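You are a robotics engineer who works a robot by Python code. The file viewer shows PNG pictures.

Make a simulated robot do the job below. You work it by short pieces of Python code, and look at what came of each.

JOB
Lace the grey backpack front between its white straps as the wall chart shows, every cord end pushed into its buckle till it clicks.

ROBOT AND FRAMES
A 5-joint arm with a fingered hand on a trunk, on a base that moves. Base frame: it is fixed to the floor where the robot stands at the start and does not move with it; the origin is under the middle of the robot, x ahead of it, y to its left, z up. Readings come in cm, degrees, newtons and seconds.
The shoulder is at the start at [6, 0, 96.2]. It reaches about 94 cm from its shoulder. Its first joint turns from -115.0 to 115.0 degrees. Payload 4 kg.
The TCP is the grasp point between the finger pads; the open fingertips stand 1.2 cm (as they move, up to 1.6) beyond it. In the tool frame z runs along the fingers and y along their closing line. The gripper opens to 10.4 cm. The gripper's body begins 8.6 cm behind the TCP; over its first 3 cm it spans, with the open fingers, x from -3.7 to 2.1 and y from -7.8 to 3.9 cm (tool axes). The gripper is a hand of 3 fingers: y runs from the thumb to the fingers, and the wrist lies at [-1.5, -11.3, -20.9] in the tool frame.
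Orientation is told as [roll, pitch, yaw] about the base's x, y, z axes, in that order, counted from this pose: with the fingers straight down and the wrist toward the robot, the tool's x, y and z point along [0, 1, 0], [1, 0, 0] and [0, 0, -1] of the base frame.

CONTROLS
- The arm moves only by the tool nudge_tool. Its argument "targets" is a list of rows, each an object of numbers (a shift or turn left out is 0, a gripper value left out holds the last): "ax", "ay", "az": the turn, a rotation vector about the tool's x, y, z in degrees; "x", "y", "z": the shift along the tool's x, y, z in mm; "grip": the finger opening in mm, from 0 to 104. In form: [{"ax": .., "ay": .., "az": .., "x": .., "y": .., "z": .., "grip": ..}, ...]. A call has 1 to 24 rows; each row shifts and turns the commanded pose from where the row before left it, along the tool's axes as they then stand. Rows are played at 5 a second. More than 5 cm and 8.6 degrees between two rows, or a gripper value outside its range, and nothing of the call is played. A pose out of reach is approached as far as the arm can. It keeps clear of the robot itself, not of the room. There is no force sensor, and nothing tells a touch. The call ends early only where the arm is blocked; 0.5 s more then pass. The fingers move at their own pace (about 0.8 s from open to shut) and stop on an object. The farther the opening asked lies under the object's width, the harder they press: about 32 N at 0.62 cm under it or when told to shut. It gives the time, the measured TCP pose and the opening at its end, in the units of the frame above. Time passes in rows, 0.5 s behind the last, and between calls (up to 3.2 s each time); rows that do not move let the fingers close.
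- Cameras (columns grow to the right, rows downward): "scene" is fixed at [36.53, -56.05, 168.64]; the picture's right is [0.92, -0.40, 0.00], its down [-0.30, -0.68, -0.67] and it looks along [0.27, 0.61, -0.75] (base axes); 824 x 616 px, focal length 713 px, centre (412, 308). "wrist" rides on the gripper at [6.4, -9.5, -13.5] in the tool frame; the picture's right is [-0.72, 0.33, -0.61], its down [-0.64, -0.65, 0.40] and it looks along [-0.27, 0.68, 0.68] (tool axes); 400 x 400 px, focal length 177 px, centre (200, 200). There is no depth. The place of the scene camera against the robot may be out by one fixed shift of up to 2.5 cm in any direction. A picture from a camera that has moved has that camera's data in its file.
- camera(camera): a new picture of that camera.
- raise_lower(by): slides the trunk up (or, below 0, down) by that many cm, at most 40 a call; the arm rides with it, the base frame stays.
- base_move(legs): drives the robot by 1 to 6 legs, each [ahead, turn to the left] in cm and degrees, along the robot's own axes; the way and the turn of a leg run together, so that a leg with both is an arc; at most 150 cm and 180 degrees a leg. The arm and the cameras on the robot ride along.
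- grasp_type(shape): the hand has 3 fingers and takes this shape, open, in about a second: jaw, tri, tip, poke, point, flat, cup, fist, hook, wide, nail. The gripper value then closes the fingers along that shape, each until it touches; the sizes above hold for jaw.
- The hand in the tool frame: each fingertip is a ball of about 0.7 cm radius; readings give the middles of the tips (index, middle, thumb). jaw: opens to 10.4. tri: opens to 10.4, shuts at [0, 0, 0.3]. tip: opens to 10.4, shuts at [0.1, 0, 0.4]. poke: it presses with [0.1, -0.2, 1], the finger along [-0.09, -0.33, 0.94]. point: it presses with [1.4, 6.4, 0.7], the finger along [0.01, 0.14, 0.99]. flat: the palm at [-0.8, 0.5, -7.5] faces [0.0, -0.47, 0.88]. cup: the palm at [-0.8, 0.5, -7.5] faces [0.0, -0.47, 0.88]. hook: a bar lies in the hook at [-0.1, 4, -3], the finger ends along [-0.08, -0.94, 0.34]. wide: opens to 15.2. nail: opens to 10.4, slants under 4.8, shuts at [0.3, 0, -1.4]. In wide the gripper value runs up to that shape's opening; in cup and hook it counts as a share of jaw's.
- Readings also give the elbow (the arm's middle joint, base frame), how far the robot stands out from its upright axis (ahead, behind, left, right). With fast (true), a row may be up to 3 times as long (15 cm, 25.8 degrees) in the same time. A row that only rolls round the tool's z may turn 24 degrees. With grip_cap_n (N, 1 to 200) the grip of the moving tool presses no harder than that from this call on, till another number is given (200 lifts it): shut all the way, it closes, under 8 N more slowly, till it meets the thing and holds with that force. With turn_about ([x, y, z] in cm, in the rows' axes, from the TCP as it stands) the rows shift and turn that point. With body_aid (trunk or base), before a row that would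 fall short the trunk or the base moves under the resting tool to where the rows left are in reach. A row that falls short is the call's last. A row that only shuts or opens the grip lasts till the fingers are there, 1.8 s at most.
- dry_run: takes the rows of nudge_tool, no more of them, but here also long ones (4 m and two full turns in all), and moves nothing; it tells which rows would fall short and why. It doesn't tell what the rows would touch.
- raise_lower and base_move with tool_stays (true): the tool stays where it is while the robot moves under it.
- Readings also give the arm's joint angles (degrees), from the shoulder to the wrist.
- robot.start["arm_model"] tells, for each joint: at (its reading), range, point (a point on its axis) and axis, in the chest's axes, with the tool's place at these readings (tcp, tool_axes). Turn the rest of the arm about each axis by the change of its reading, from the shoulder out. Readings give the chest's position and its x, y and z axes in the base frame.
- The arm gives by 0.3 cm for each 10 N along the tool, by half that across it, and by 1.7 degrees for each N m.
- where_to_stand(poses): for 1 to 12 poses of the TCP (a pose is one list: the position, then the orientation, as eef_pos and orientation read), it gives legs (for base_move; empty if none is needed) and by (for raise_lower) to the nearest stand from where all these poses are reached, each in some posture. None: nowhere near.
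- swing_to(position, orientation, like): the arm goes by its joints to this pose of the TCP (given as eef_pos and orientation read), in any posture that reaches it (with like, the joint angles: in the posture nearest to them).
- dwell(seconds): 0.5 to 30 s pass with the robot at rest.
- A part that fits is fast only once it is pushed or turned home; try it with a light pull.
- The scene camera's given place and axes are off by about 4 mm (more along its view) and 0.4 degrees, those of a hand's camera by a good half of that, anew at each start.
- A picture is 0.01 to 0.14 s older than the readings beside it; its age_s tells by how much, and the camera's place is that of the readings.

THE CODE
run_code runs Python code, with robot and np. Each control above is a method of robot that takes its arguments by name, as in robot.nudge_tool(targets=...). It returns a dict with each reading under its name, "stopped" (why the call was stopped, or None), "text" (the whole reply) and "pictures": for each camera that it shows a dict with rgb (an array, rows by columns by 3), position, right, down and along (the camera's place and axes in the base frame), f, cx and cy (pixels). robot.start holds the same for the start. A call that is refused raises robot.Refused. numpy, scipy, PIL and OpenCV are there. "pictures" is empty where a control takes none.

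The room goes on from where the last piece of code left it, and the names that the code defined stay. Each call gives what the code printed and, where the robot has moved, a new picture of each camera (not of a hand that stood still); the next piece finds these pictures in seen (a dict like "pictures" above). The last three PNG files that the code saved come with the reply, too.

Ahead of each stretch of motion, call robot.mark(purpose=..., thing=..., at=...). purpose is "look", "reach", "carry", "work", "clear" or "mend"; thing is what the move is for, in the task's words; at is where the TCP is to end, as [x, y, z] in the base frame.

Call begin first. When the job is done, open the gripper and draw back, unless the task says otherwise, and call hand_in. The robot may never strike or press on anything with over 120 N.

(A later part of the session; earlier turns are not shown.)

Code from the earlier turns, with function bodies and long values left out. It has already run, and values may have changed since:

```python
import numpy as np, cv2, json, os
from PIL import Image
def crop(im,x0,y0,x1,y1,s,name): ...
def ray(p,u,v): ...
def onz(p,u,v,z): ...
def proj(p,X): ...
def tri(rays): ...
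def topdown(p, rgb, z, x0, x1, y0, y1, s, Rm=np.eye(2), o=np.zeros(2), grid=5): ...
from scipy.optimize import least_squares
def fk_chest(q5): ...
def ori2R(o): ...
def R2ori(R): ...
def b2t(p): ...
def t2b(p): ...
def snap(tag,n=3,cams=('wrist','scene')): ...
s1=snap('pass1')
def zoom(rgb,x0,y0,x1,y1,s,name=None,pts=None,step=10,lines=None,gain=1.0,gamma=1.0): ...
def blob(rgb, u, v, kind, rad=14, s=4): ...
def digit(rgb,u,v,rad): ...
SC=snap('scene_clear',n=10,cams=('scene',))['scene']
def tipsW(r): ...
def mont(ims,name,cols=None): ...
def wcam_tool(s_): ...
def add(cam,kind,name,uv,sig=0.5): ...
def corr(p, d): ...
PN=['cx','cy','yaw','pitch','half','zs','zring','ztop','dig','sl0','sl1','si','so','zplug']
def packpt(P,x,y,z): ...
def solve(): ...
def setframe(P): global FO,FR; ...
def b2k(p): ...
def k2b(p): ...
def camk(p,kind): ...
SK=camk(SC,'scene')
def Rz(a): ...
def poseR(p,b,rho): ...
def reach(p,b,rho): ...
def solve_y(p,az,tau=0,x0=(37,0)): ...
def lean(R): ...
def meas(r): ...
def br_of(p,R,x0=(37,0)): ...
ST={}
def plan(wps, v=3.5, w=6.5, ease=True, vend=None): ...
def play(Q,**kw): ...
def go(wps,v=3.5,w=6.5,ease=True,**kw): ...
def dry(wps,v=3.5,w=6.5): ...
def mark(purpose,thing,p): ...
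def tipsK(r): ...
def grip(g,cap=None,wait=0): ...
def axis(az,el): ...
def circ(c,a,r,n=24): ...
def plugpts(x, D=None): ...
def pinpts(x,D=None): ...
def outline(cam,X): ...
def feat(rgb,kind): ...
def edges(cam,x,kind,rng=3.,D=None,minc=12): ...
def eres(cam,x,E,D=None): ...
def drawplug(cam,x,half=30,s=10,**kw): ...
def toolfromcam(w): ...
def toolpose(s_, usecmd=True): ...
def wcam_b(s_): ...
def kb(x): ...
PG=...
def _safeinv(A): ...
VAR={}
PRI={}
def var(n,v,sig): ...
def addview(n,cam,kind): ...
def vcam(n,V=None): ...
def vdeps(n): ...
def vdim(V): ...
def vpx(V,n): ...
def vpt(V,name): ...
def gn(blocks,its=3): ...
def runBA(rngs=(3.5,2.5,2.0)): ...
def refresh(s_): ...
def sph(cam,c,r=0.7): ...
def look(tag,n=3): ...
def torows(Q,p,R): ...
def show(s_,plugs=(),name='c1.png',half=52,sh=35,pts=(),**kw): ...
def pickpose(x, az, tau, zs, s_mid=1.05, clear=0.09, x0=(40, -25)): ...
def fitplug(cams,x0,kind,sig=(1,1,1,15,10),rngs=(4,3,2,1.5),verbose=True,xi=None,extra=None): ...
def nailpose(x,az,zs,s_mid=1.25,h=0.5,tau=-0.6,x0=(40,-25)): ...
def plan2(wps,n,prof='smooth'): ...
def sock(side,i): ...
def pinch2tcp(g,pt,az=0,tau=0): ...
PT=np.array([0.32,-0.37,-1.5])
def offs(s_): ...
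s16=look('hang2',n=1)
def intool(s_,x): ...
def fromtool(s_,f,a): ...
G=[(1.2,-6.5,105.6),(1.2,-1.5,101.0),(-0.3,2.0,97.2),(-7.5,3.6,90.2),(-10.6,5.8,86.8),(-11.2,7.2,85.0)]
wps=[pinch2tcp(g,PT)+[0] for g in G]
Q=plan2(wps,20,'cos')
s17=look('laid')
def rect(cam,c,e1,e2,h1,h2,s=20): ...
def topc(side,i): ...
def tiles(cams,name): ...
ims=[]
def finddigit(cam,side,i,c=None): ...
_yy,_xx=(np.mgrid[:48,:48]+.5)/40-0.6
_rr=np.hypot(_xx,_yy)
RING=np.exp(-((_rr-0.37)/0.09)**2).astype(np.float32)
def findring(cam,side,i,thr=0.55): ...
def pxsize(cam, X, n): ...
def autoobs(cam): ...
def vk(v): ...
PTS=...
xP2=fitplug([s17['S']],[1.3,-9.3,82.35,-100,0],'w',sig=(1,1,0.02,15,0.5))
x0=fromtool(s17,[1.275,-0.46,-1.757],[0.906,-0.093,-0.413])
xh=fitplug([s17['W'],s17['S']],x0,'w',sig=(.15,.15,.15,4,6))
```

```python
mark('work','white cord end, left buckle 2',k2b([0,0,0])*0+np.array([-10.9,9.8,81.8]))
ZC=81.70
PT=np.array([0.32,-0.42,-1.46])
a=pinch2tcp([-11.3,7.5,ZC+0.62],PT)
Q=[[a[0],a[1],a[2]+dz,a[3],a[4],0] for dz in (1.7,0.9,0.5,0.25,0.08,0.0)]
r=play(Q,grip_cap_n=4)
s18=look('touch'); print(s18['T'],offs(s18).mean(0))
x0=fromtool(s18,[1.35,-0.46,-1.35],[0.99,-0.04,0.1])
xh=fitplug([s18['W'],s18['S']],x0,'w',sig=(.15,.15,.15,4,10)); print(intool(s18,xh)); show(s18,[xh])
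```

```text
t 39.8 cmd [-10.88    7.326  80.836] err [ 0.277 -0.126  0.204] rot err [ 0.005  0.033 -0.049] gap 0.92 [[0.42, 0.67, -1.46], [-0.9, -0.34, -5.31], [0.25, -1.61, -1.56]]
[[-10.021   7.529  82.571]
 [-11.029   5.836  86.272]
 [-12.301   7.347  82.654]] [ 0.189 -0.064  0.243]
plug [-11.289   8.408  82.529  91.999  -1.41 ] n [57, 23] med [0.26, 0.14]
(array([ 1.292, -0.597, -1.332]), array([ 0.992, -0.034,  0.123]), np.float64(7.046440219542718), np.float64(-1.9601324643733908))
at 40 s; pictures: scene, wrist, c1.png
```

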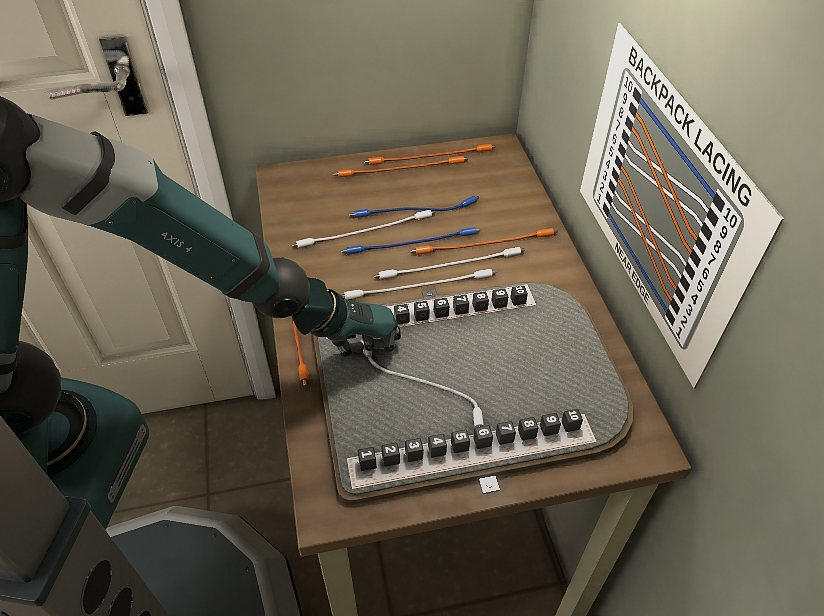

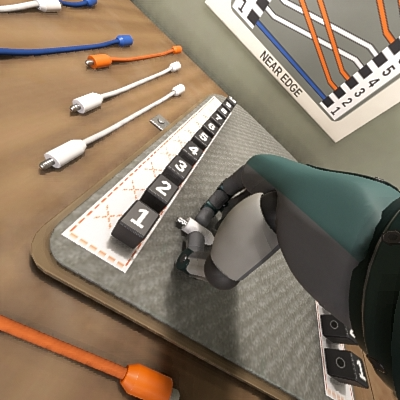

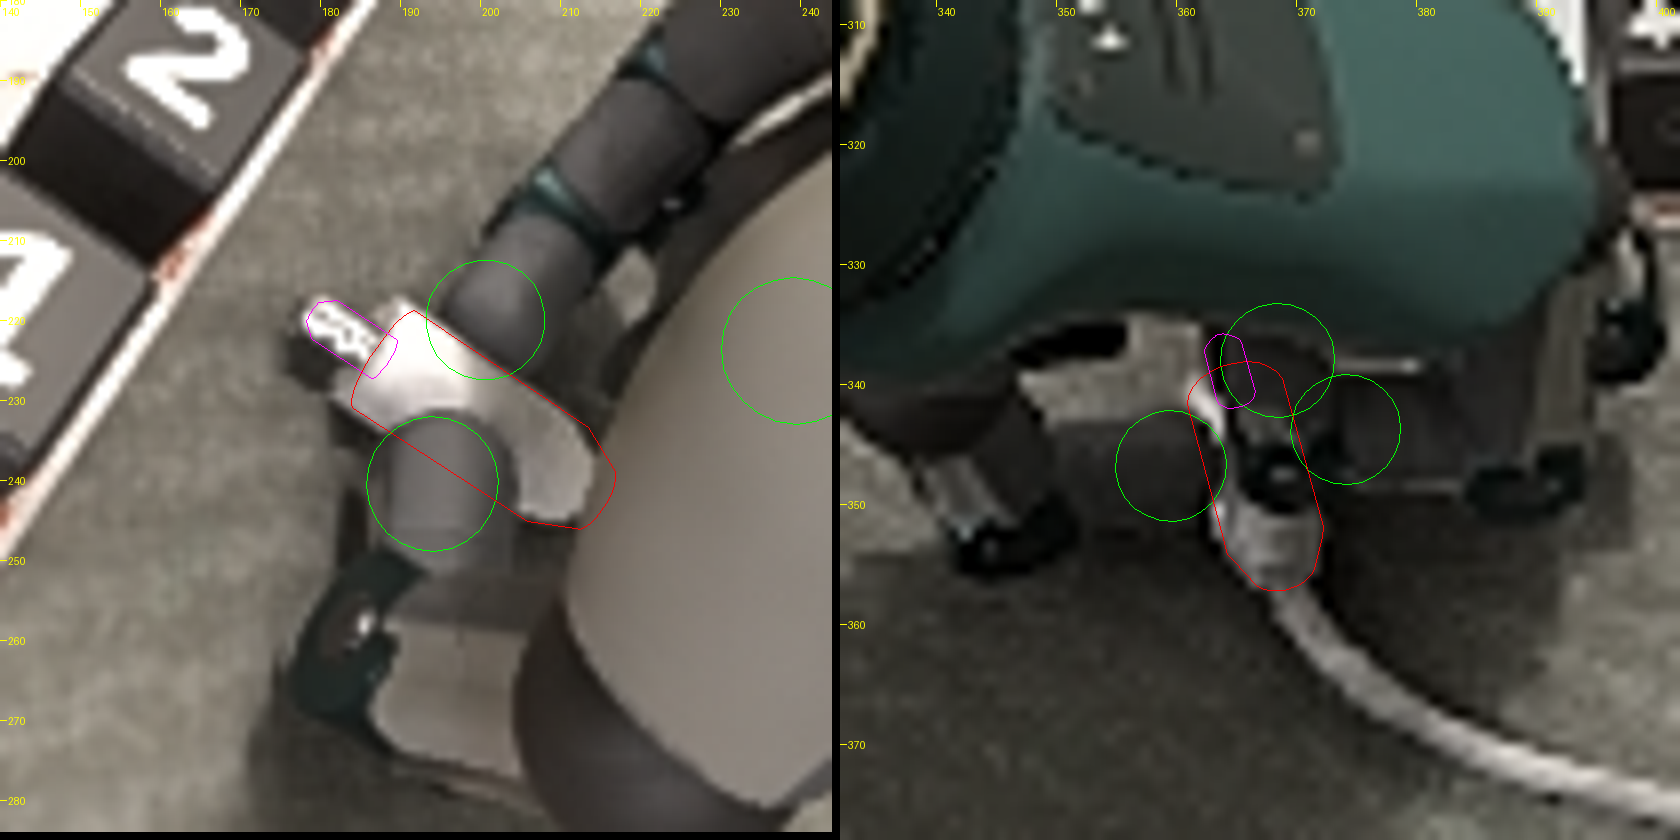

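```python
def localize(s_,verbose=True):
    base=s_['wb']; d=np.zeros(6)
    def mk(d):
        c=corr(base,VAR['DW']+d); return dict(c,position=b2k(c['position']),right=c['right']@FR,down=c['down']@FR,along=c['along']@FR)
    c0=mk(d); L=autoobs(c0)
    if L:
        X=np.array([b2k(vpt(VAR,o[0])) for o in L]); U=np.array([o[1:3] for o in L]); rb=lambda r:np.sign(r)*np.sqrt(np.log1p(r*r))
        d=least_squares(lambda d:np.r_[rb((proj(mk(d),X)-U).ravel()/0.4),d/np.array([.06]*3+[.12]*3)*0.7],d,x_scale=0.1).x
    c=mk(d); A0=np.array([c0['right'],c0['down'],c0['along']]).T; A1=np.array([c['right'],c['down'],c['along']]).T; dR=A1@A0.T
    p0=s_['p']; s_['p']=c['position']+dR@(p0-c0['position']); s_['R']=dR@s_['R']; s_['W']=c; s_['T']=s_['p']+np.array(s_['r']['fingertips'])@s_['R'].T; s_['obs']=L
    if verbose: print('loc',len(L),'shift',s_['p']-p0,'true-cmd',s_['p']-s_['cmd'][0],'res',np.round(np.abs(proj(c,X)-U).mean(),2) if L else None)
def fitplug2(cams,x0,kind,sig,starts=(-0.25,0,0.25),rngs=(2.5,2,1.5),lat=(0,)):
    best=None
    for ds in starts:
      for dl in lat:
        xi=np.array(x0,float); xi[:3]+=ds*axis(x0[3],x0[4])+dl*axis(x0[3]+90,0)
        x=fitplug(cams,x0,kind,sig,rngs,verbose=False,xi=xi); sc_=0
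        for c in cams:
            E=edges(c,x,kind,1.8)
            if len(E): sc_+=(np.exp(-(eres(c,x,E)/E[:,7]/0.6)**2)*E[:,7]**2).sum()
        sc_-=0.5*(((x-x0)/np.array(sig))**2).sum()
        if best is None or sc_>best[0]: best=(sc_,x)
    print('plug',best[1],'score',round(best[0],1)); return best[1]
localize(s18)
xh=fitplug2([s18['W'],s18['S']],fromtool(s18,[1.45,-0.52,-1.32],[0.99,-0.04,0.1]),'w',(.2,.2,.2,4,6)); print(intool(s18,xh))
# true pose minus commanded pose in free air is about (0.12,-0.1,0)
f,a_t,_,_=intool(s18,xh); tipT=f+a_t*0.95
S2=sock('L',2); print(S2)
a=pinch2tcp(S2+[-0.12,-0.55+0.1,0.0],tipT)
print(a,ST['p'])
p=ST['p'].copy()
r=play([[*p,ST['b'],ST['rho'],0],[p[0],p[1],p[2]+0.25,ST['b'],ST['rho'],0],[p[0],p[1]+0.15,p[2]+0.75,ST['b'],ST['rho'],0],[a[0],a[1]-0.5,a[2],a[3],a[4],0],[a[0],a[1]-0.12,a[2],a[3],a[4],0],a+[0]],grip_cap_n=16)
s19=look('preL2',4); localize(s19)
xh=fitplug2([s19['W'],s19['S']],fromtool(s19,f,a_t),'w',(.2,.2,.2,4,6)); print(intool(s19,xh)); print('tip-socket',xh[:3]+0.95*axis(*xh[3:])-S2)
show(s19,[xh],pts=[S2],half=35,sh=28,gamma=0.75)
```

```text
loc 11 shift [-0.127  0.059  0.01 ] true-cmd [ 0.063 -0.013  0.252] res 0.25
plug [-11.336   8.55   82.449  93.296   1.994] score 57.1
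(array([ 1.365, -0.52 , -1.234]), array([ 0.996, -0.057,  0.063]), np.float64(3.5915062696240336), np.float64(-3.2698304368604902))
[-11.219  11.024  83.294]
[np.float64(-10.765350937796187), np.float64(8.412850560462847), np.float64(81.86101770327595), np.float64(37.50133579025741), np.float64(10.900617577646324)] [-10.88    7.326  80.836]
t 41.2 cmd [-10.765   8.413  81.861] err [ 0.118 -0.11  -0.091] rot err [-0.182 -0.211 -0.172] gap 0.51 [[0.48, 0.75, -1.24], [-0.9, -0.23, -5.94], [0.21, -1.43, -1.5]]
loc 11 shift [-0.02 -0.03 -0.02] true-cmd [ 0.034 -0.065 -0.082] res 0.23
plug [-11.185   9.54   82.974  95.248   3.299] score 59.6
(array([ 1.32 , -0.452, -1.052]), array([ 0.994, -0.091,  0.056]), np.float64(3.188418816348596), np.float64(-5.247055949408532))
tip-socket [-0.052 -0.54  -0.265]
at 41 s; pictures: scene, wrist, c1.png
```

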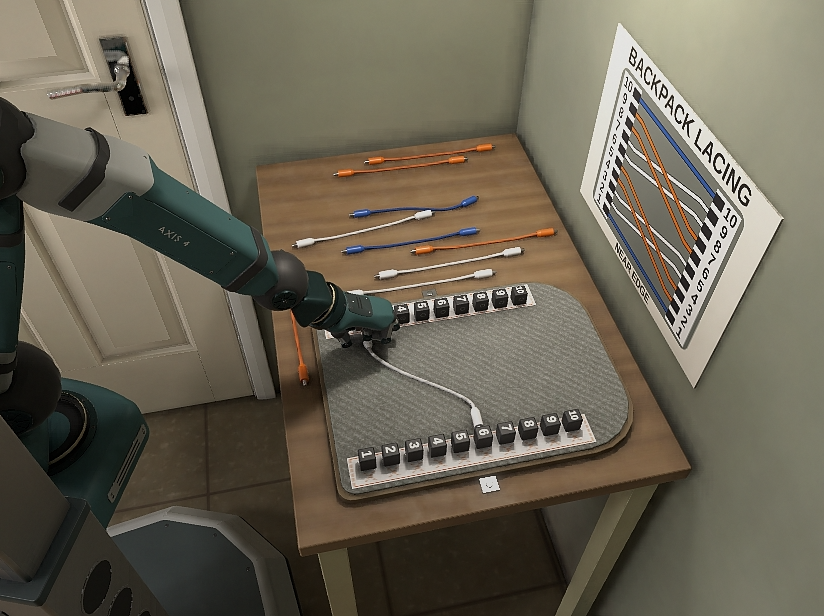

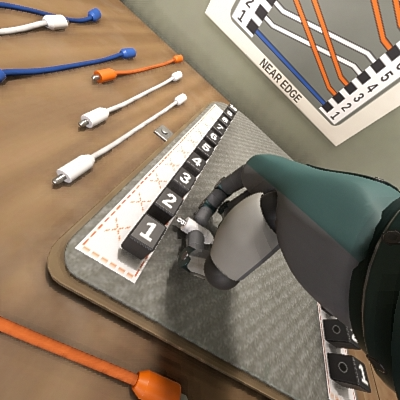

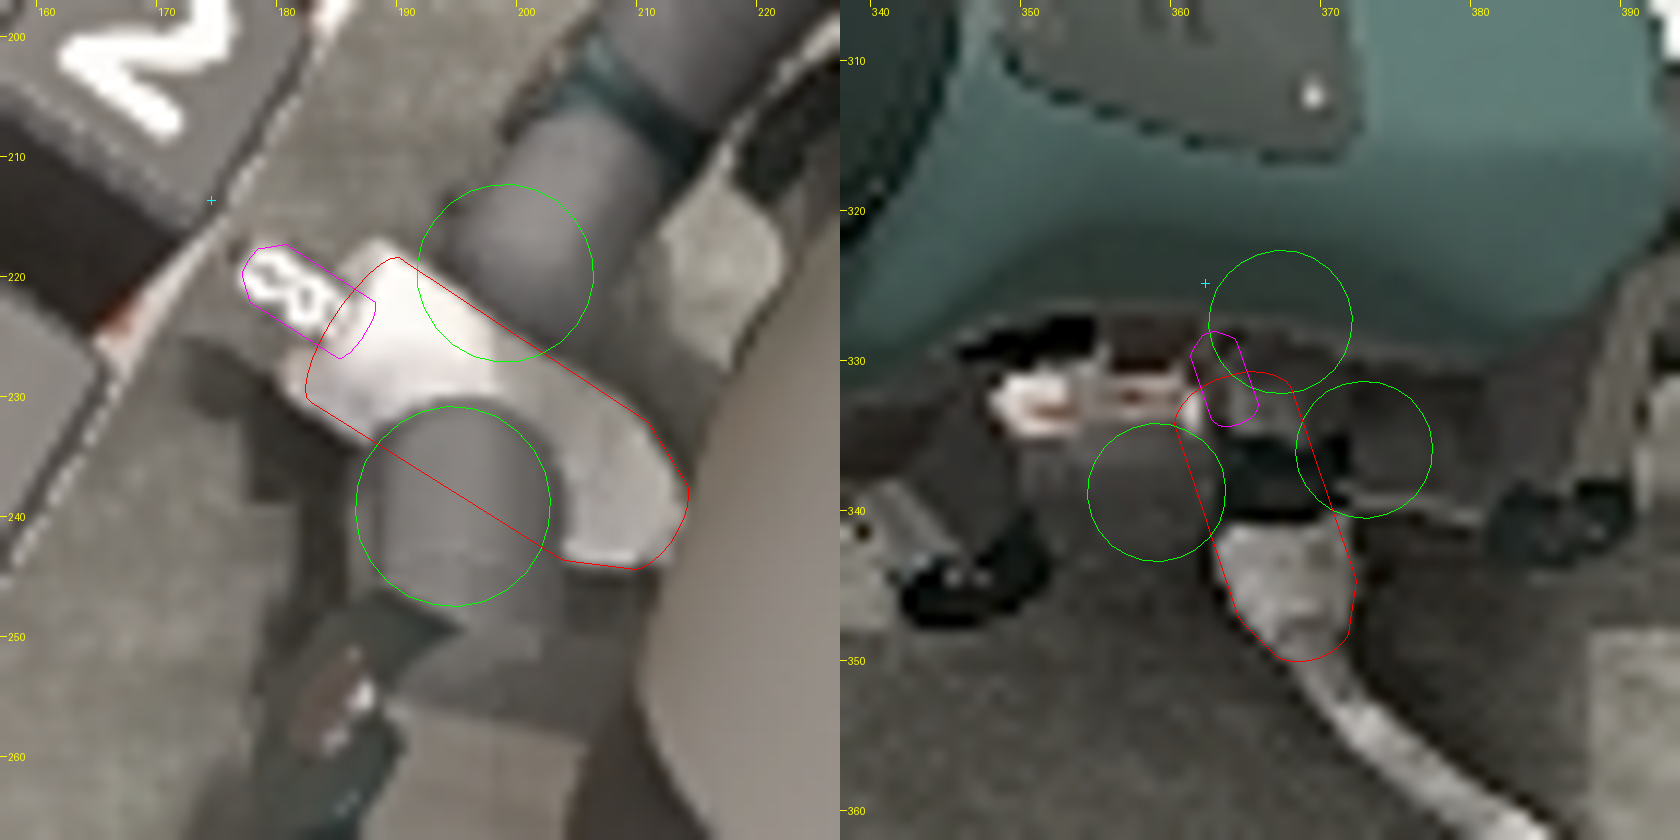

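```python
def move(d,steps=(0.6,1.0),g=None,**kw):
    p=ST['p'].copy(); g=ST['grip'] if g is None else g; R=ST['R']; az=np.degrees(np.arctan2(R[1,1],R[0,1])); tau=-np.degrees(np.arcsin(R[2,1]))
    Q=[]
    for s in steps:
        q=p+np.array(d)*s; Q.append([*q,*solve_y(q,az,tau,(ST['b'],ST['rho'])),g])
    return play(Q,**kw)
f,a_t,_,_=intool(s19,xh)
r=move([0.05,0.3,0.27])
s20=look('preL2b',4); localize(s20)
xh=fitplug2([s20['W'],s20['S']],fromtool(s20,f+0.1*a_t,a_t),'w',(.15,.15,.15,4,6)); print(intool(s20,xh)); print('tip-socket',xh[:3]+0.9*axis(*xh[3:])-S2)
show(s20,[xh],pts=[S2],half=35,sh=28,gamma=0.75)
```

```text
t 42.1 cmd [-10.715   8.713  82.131] err [ 0.067 -0.044  0.009] rot err [-0.082 -0.268 -0.161] gap 0.51 [[0.48, 0.75, -1.24], [-0.9, -0.23, -5.94], [0.21, -1.43, -1.5]]
loc 11 shift [ 0.004 -0.009 -0.022] true-cmd [ 0.04 -0.05 -0.03] res 0.11
plug [-11.135   9.844  83.295  95.423   3.578] score 59.9
(array([ 1.314, -0.455, -1.048]), array([ 0.994, -0.092,  0.054]), np.float64(3.1136624283875083), np.float64(-5.286993307256649))
tip-socket [-0.    -0.285  0.057]
at 42 s; pictures: scene, wrist, c1.png
```

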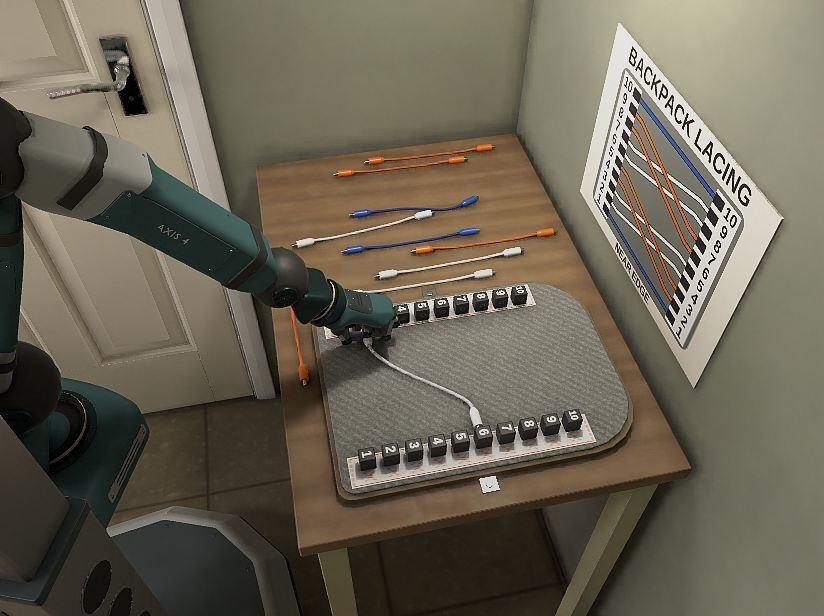

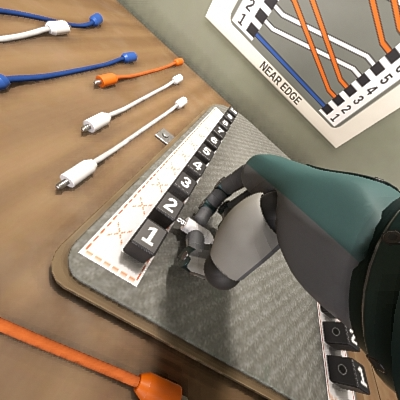

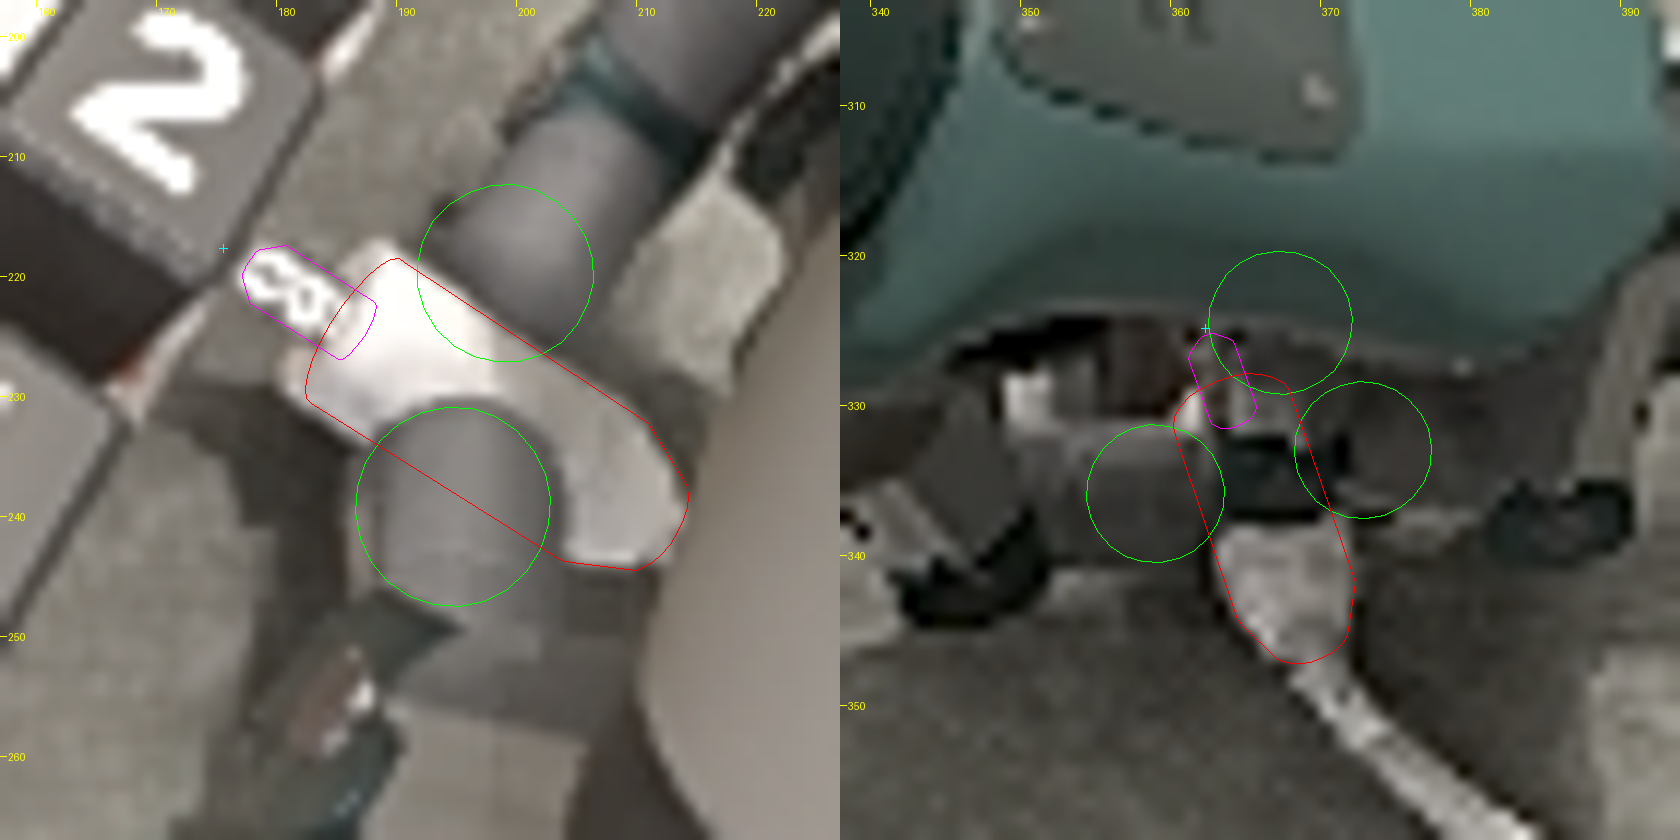

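```python
r=move([-0.03,1.25,-0.02],steps=(0.2,0.45,0.7,0.88,1.0))
s21=look('inL2',4); localize(s21)
xh=fitplug2([s21['W'],s21['S']],fromtool(s21,f,a_t),'w',(.25,.25,.25,6,8)); print(intool(s21,xh)); print('face-socket',xh[:3]-S2)
show(s21,[xh],pts=[S2],half=35,sh=28,gamma=0.75)
```

```text
t 43.6 cmd [-10.745   9.963  82.111] err [-0.037 -0.199 -0.001] rot err [ 0.092 -0.074  0.063] gap 0.5 [[0.48, 0.75, -1.24], [-0.9, -0.23, -5.94], [0.04, -1.3, -1.43]]
loc 10 shift [-0.042 -0.041 -0.021] true-cmd [-0.063 -0.145 -0.01 ] res 0.06
plug [-11.24   10.641  83.374  96.718   4.932] score 63.6
(array([ 0.99 , -0.435, -1.147]), array([ 0.992, -0.118,  0.051]), np.float64(2.9474323357356615), np.float64(-6.772463478718019))
face-socket [-0.021 -0.383  0.08 ]
at 44 s; pictures: scene, wrist, c1.png
```

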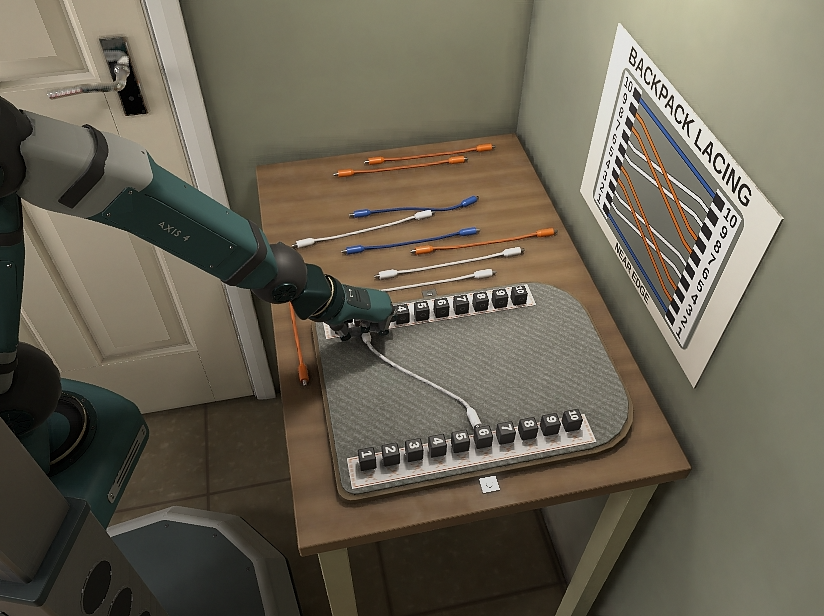

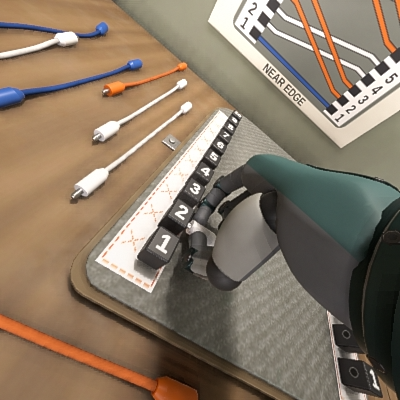

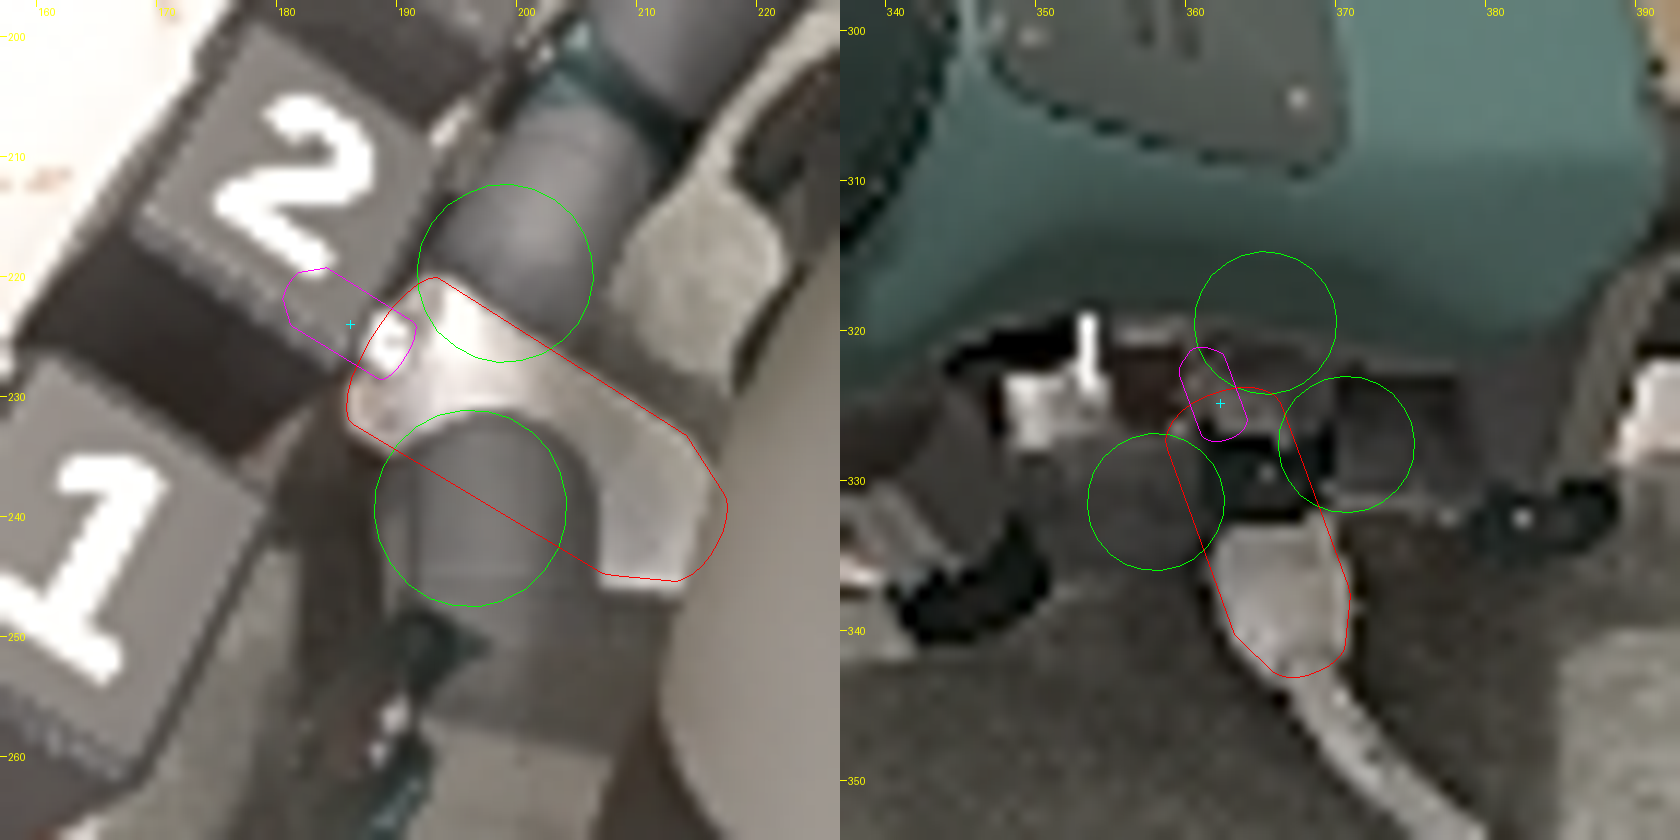

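```python
f,a_t,_,_=intool(s21,xh)
r=move([0,0.55,0],steps=(0.0,0.35,0.7,1.0),grip_cap_n=28)
s22=look('inL2b',4); localize(s22)
xh=fitplug2([s22['W'],s22['S']],fromtool(s22,f,a_t),'w',(.25,.25,.25,6,8)); print(intool(s22,xh)); print('face-socket',xh[:3]-S2)
show(s22,[xh],pts=[S2],half=35,sh=28,gamma=0.75)
```

```text
t 45.1 cmd [-10.745  10.513  82.111] err [-0.086 -0.239  0.129] rot err [ 0.022  0.039 -0.149] gap 0.44 [[0.39, 0.76, -1.3], [-0.88, -0.21, -5.81], [0.04, -1.3, -1.43]]
loc 10 shift [-0.081 -0.065 -0.01 ] true-cmd [-0.139 -0.168  0.015] res 0.13
plug [-11.324  10.966  83.481  93.551   6.344] score 53.0
(array([ 0.812, -0.441, -1.25 ]), array([ 0.997, -0.061,  0.036]), np.float64(2.0508519665787213), np.float64(-3.527637976234602))
face-socket [-0.105 -0.058  0.187]
at 45 s; pictures: scene, wrist, c1.png
```

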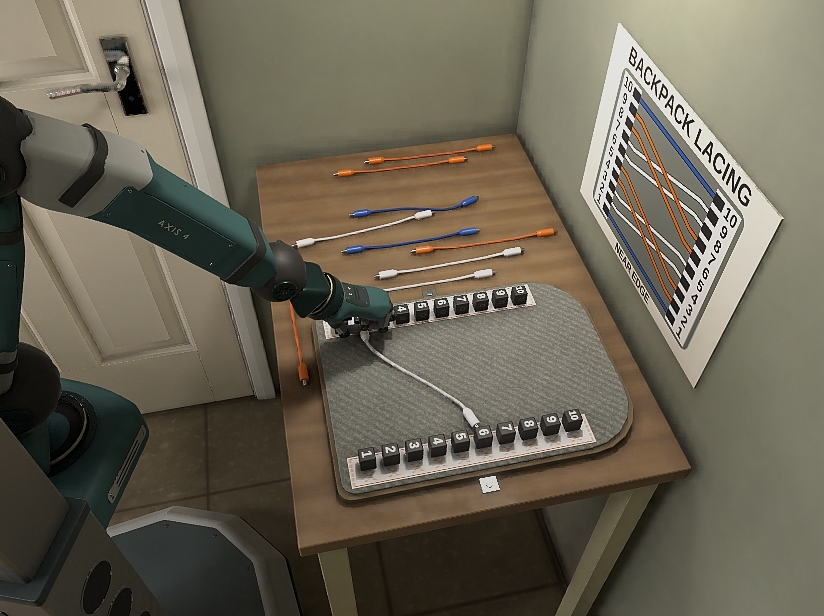

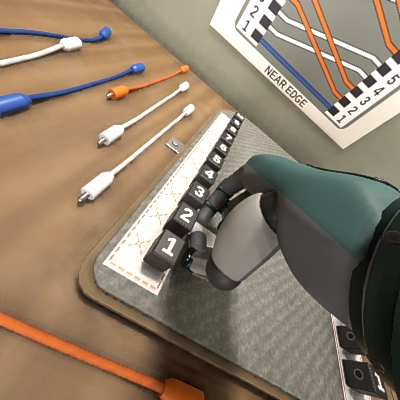

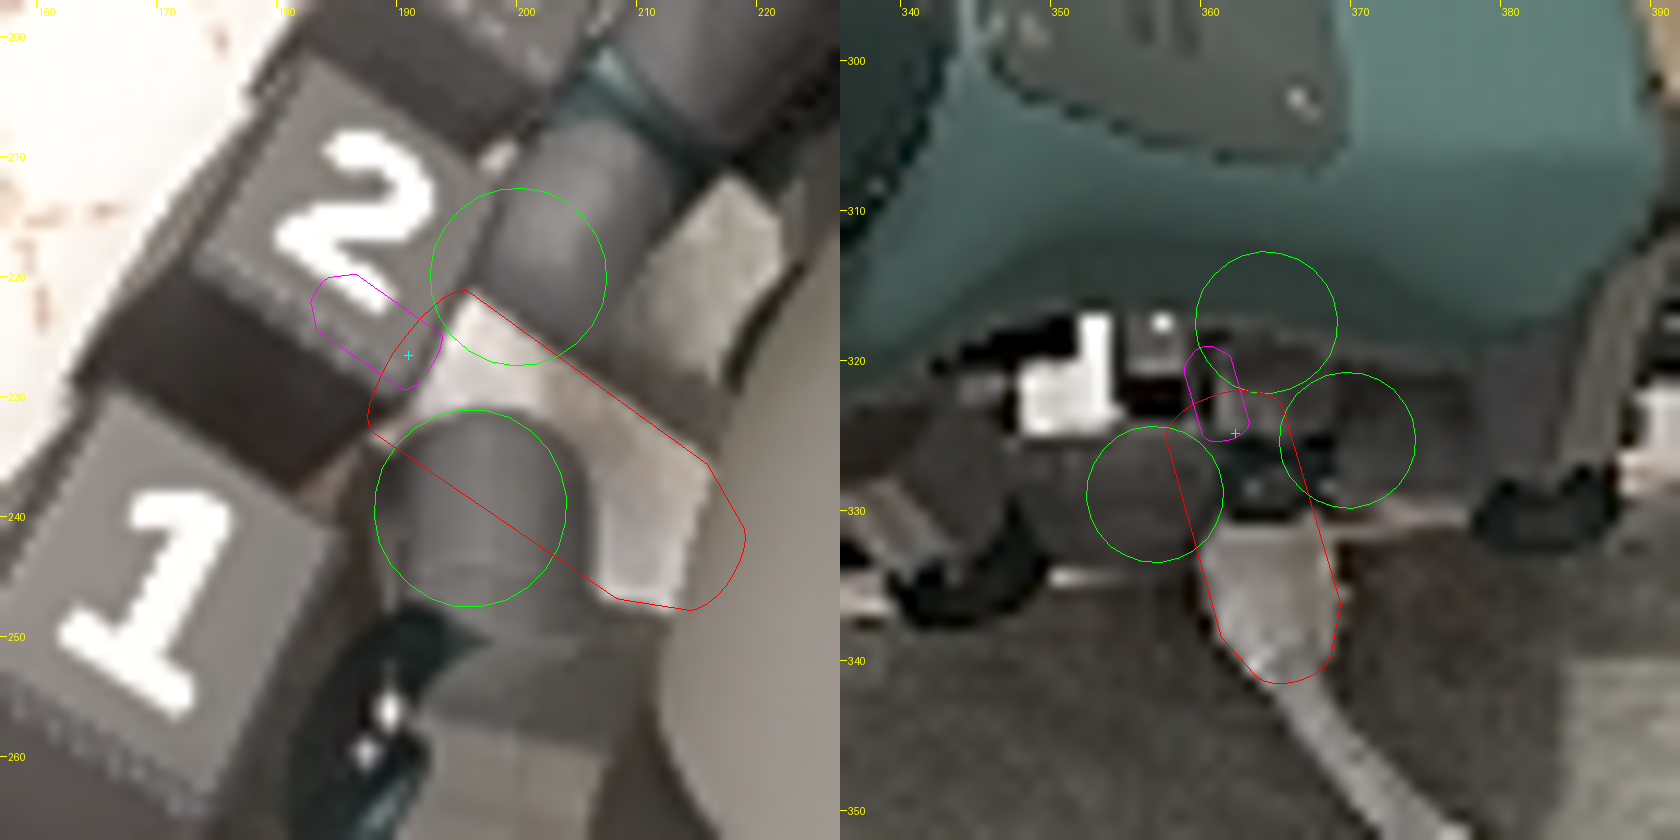

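```python
f,a_t,_,_=intool(s22,xh)
r=move([0.04,0.15,0],steps=(1.0,))
r=move([0.03,-0.75,0],steps=(0.3,0.65,1.0),grip_cap_n=4)
s23=look('pullL2',4); localize(s23)
xh2=fitplug2([s23['W'],s23['S']],[*S2,92,2],'w',(.25,.4,.25,6,8),starts=(-0.5,-0.25,0)); print(intool(s23,xh2)); print('face-socket',xh2[:3]-S2)
show(s23,[xh2],pts=[S2],half=35,sh=28,gamma=0.75)
```

```text
t 45.6 cmd [-10.705  10.663  82.111] err [-0.136 -0.289  0.069] rot err [0.076 0.214 0.163] gap 0.45 [[0.39, 0.76, -1.3], [-0.88, -0.21, -5.81], [0.04, -1.3, -1.43]]
t 46.7 cmd [-10.675   9.913  82.111] err [-0.079  0.122  0.109] rot err [ 0.007  0.181 -0.05 ] gap 0.51 [[0.39, 0.76, -1.3], [-0.94, -0.16, -5.96], [0.19, -1.34, -1.56]]
loc 10 shift [-0.112  0.092 -0.001] true-cmd [-0.166  0.168  0.048] res 0.06
plug [-11.304  10.861  83.473  93.017   3.04 ] score 58.4
(array([ 0.955, -0.465, -1.191]), array([ 0.995, -0.054,  0.087]), np.float64(5.004499655896733), np.float64(-3.1283532495132707))
face-socket [-0.084 -0.163  0.179]
at 47 s; pictures: scene, wrist, c1.png
```

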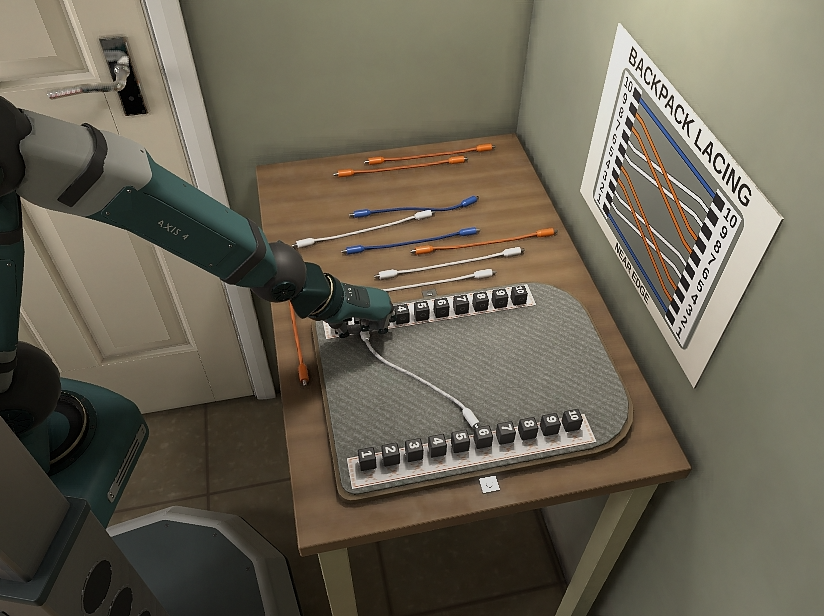

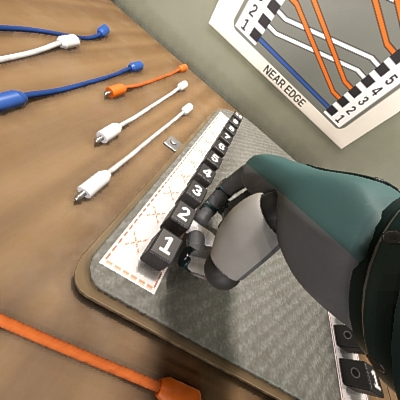

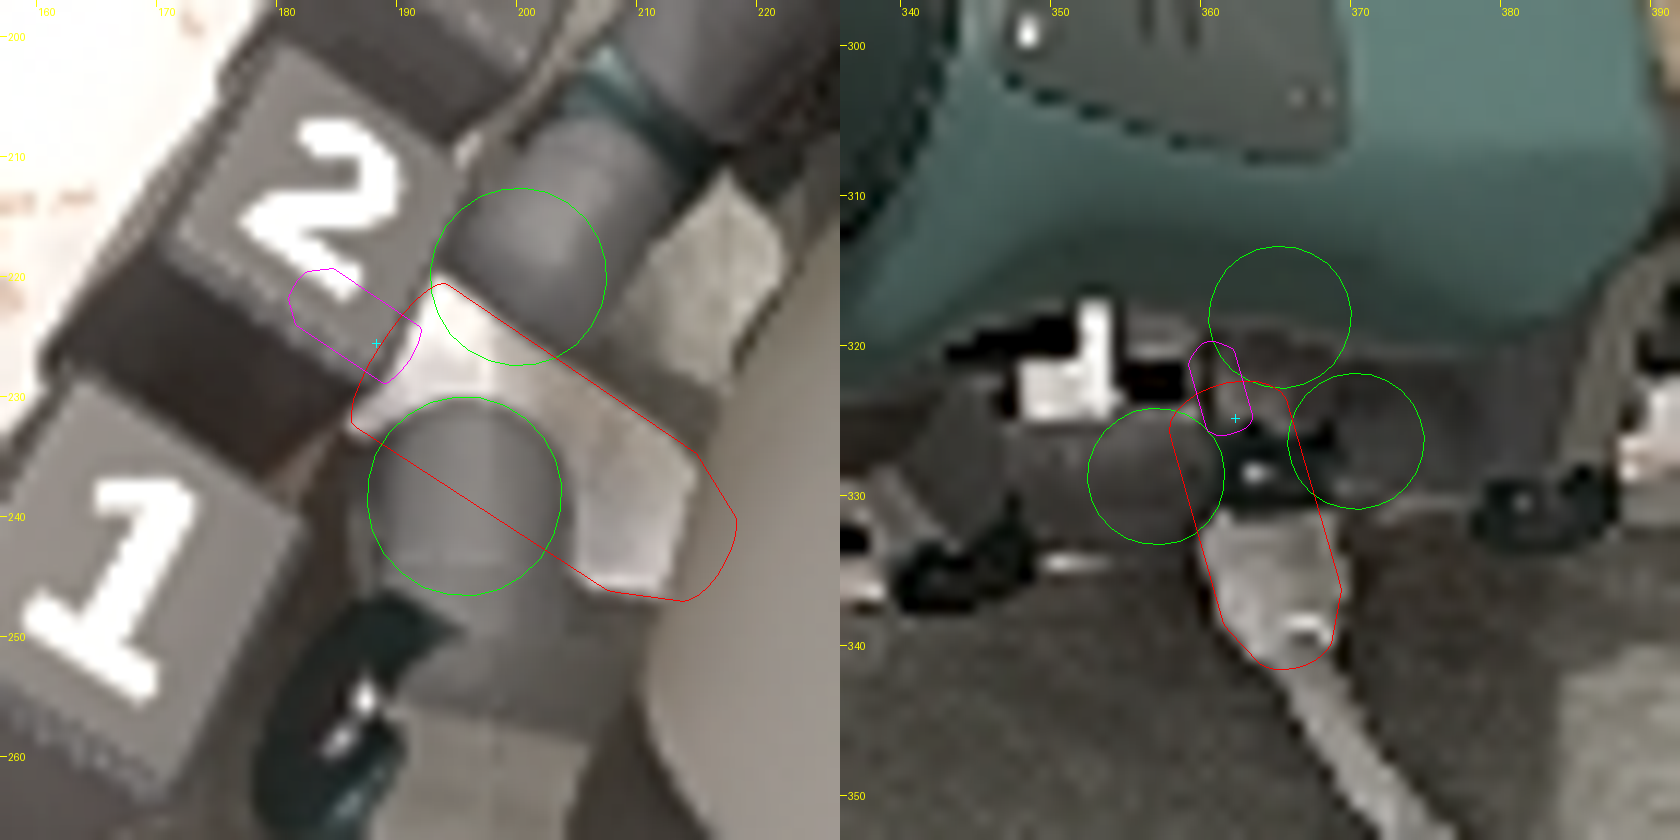

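```python
mark('clear','white cord end, left buckle 2',[-9.5,7,87])
r=move([-0.08,0.2,0],steps=(1.0,),g=0)
r=grip(20)
p=ST['p'].copy()
a=pinch2tcp([-8.5,5.5,87.5],np.zeros(3))
r=go([[p[0],p[1]-0.3,p[2]+2,ST['b'],ST['rho'],20],a+[20]],v=2.2)
mark('reach','white cord end',[1,-8,83])
r=robot.grasp_type(shape='tip'); ST['grip']=104.; ST['r']=r; print(r['fingertips'],r['finger_gap'])
s24=look('afterL2',4); localize(s24)
xs=fitplug2([s24['W'],s24['S']],[*S2,90,0],'w',(.25,.4,.25,6,8)); print('face-socket',xs[:3]-S2)
SV=s24['S']
Image.fromarray(topdown(SV,SV['rgb'],82.4,-19,19,-16,16,26,grid=2)).save('top.png')
mont([drawplug(s24['W'],xs,30,12),drawplug(s24['S'],xs,20,18)],'c1.png')
```

```text
t 47.3 cmd [-10.755  10.113  82.111] err [ 0.156 -0.089  0.149] rot err [-0.021 -0.109  0.148] gap 0.63 [[0.27, 0.81, -1.33], [-0.86, -0.25, -5.65], [0.19, -1.34, -1.56]]
t 48.6 cmd [-10.755  10.113  82.111] err [ 0.25  -0.05   0.039] rot err [ 0.078 -0.008  0.162] gap 2.1 [[0.28, 1.8, -1.23], [-0.91, -0.39, -4.76], [0.28, -1.93, -1.48]]
t 50.2 cmd [-8.5  5.5 87.5] err [ 0.142  0.033 -0.07 ] rot err [-0.017  0.025  0.251] gap 2.05 [[0.28, 1.8, -1.23], [-0.88, -0.41, -4.66], [0.27, -1.82, -1.49]]
[[-0.01, 5.66, 0.31], [-0.88, -0.41, -4.66], [0.12, -5.73, 0.19]] 9.75
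loc 20 shift [ 0.003 -0.032 -0.058] true-cmd [ 0.071 -0.059 -0.113] res 0.07
plug [-11.184  11.011  83.27   91.028  -1.302] score 88.0
face-socket [ 0.036 -0.012 -0.023]
at 51 s; pictures: scene, wrist, top.png, c1.png
```

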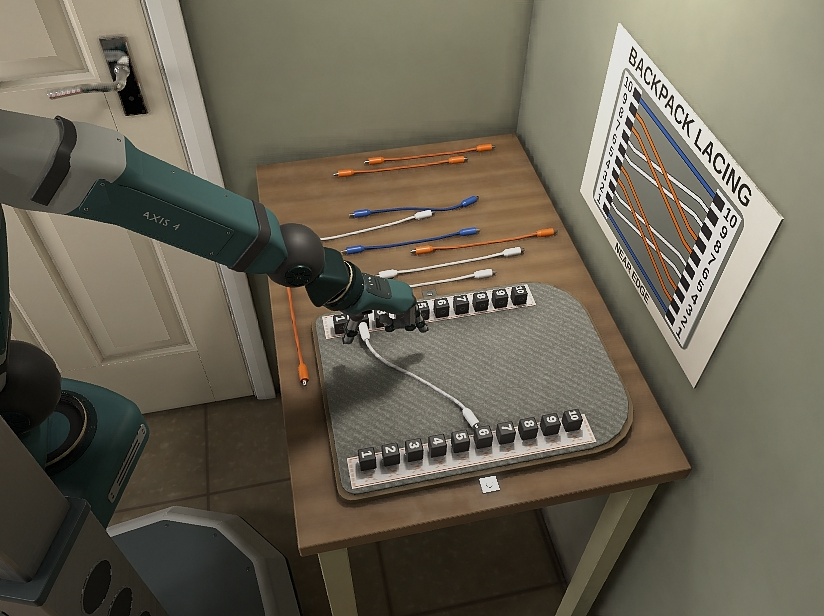

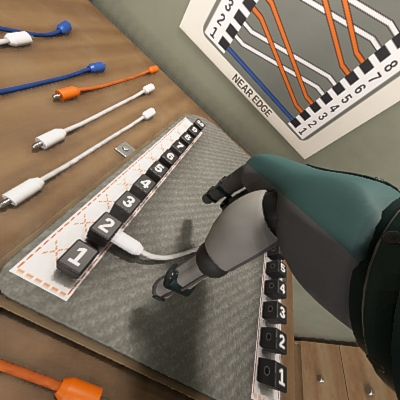

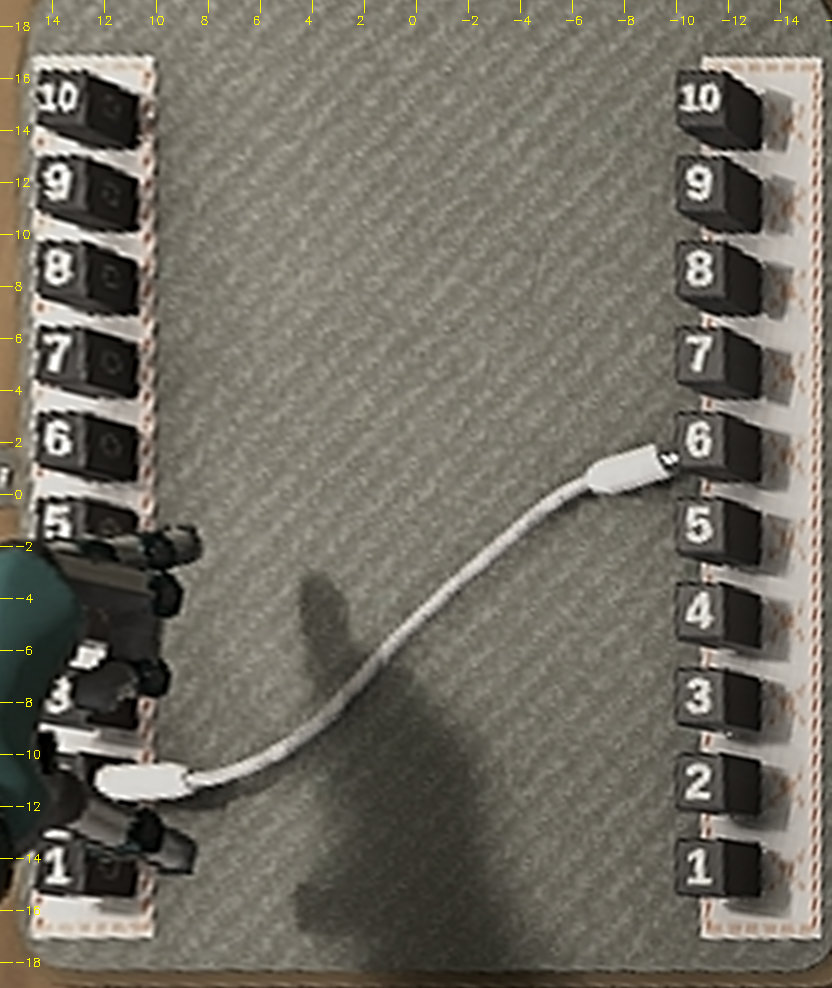

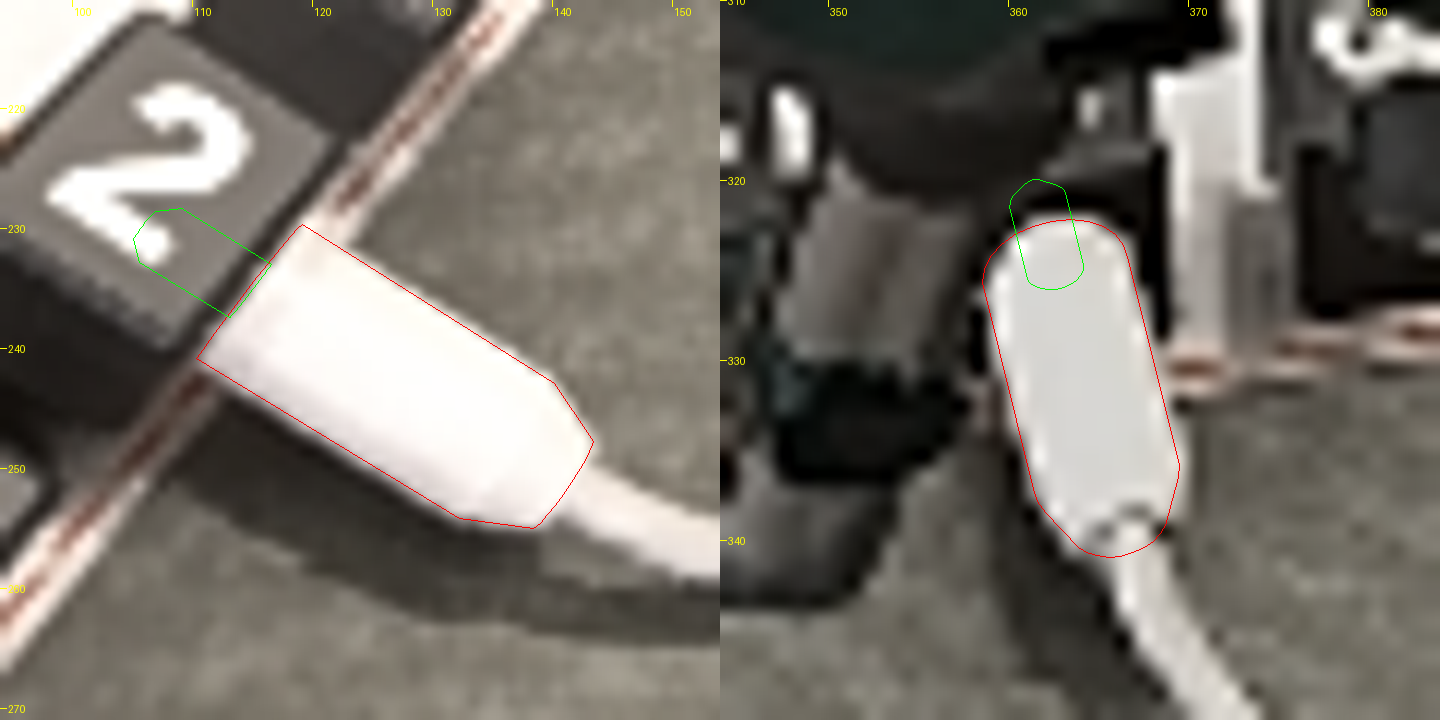

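```python
xP=fitplug2([s24['S']],[1.25,-9.3,82.4,-74,0],'w',(.5,.5,0.02,10,0.5),lat=(-.2,0,.2))
g=xP[:3]-1.6*axis(*xP[3:]); PTT=np.array([0.1,0,0.35])
a=pinch2tcp(g+[0,0,2.0],PTT,az=4)
r=go([[a[0]-1,a[1]+1.5,86.3,a[3],a[4],28],a+[26]],v=3.2)
s25=look('overP2',4); localize(s25)
xP=fitplug2([s25['W'],s25['S']],xP,'w',(.3,.3,0.2,8,1)); show(s25,[xP],half=42,sh=28,gamma=0.8)
```

```text
plug [  1.359  -9.715  82.4   -73.588  -0.022] score 39.4
t 53.0 cmd [ 0.91  -8.222 84.762] err [ 0.185 -0.028 -0.072] rot err [-0.008  0.119 -0.048] gap 2.94 [[0.08, 1.87, 0.27], [-0.91, -0.42, -4.82], [-0.01, -2.09, 0.16]]
loc 14 shift [-0.014 -0.041 -0.035] true-cmd [ 0.053 -0.064 -0.094] res 0.09
plug [  1.361  -9.583  82.375 -72.721   0.136] score 82.8
at 53 s; pictures: scene, wrist, c1.png
```

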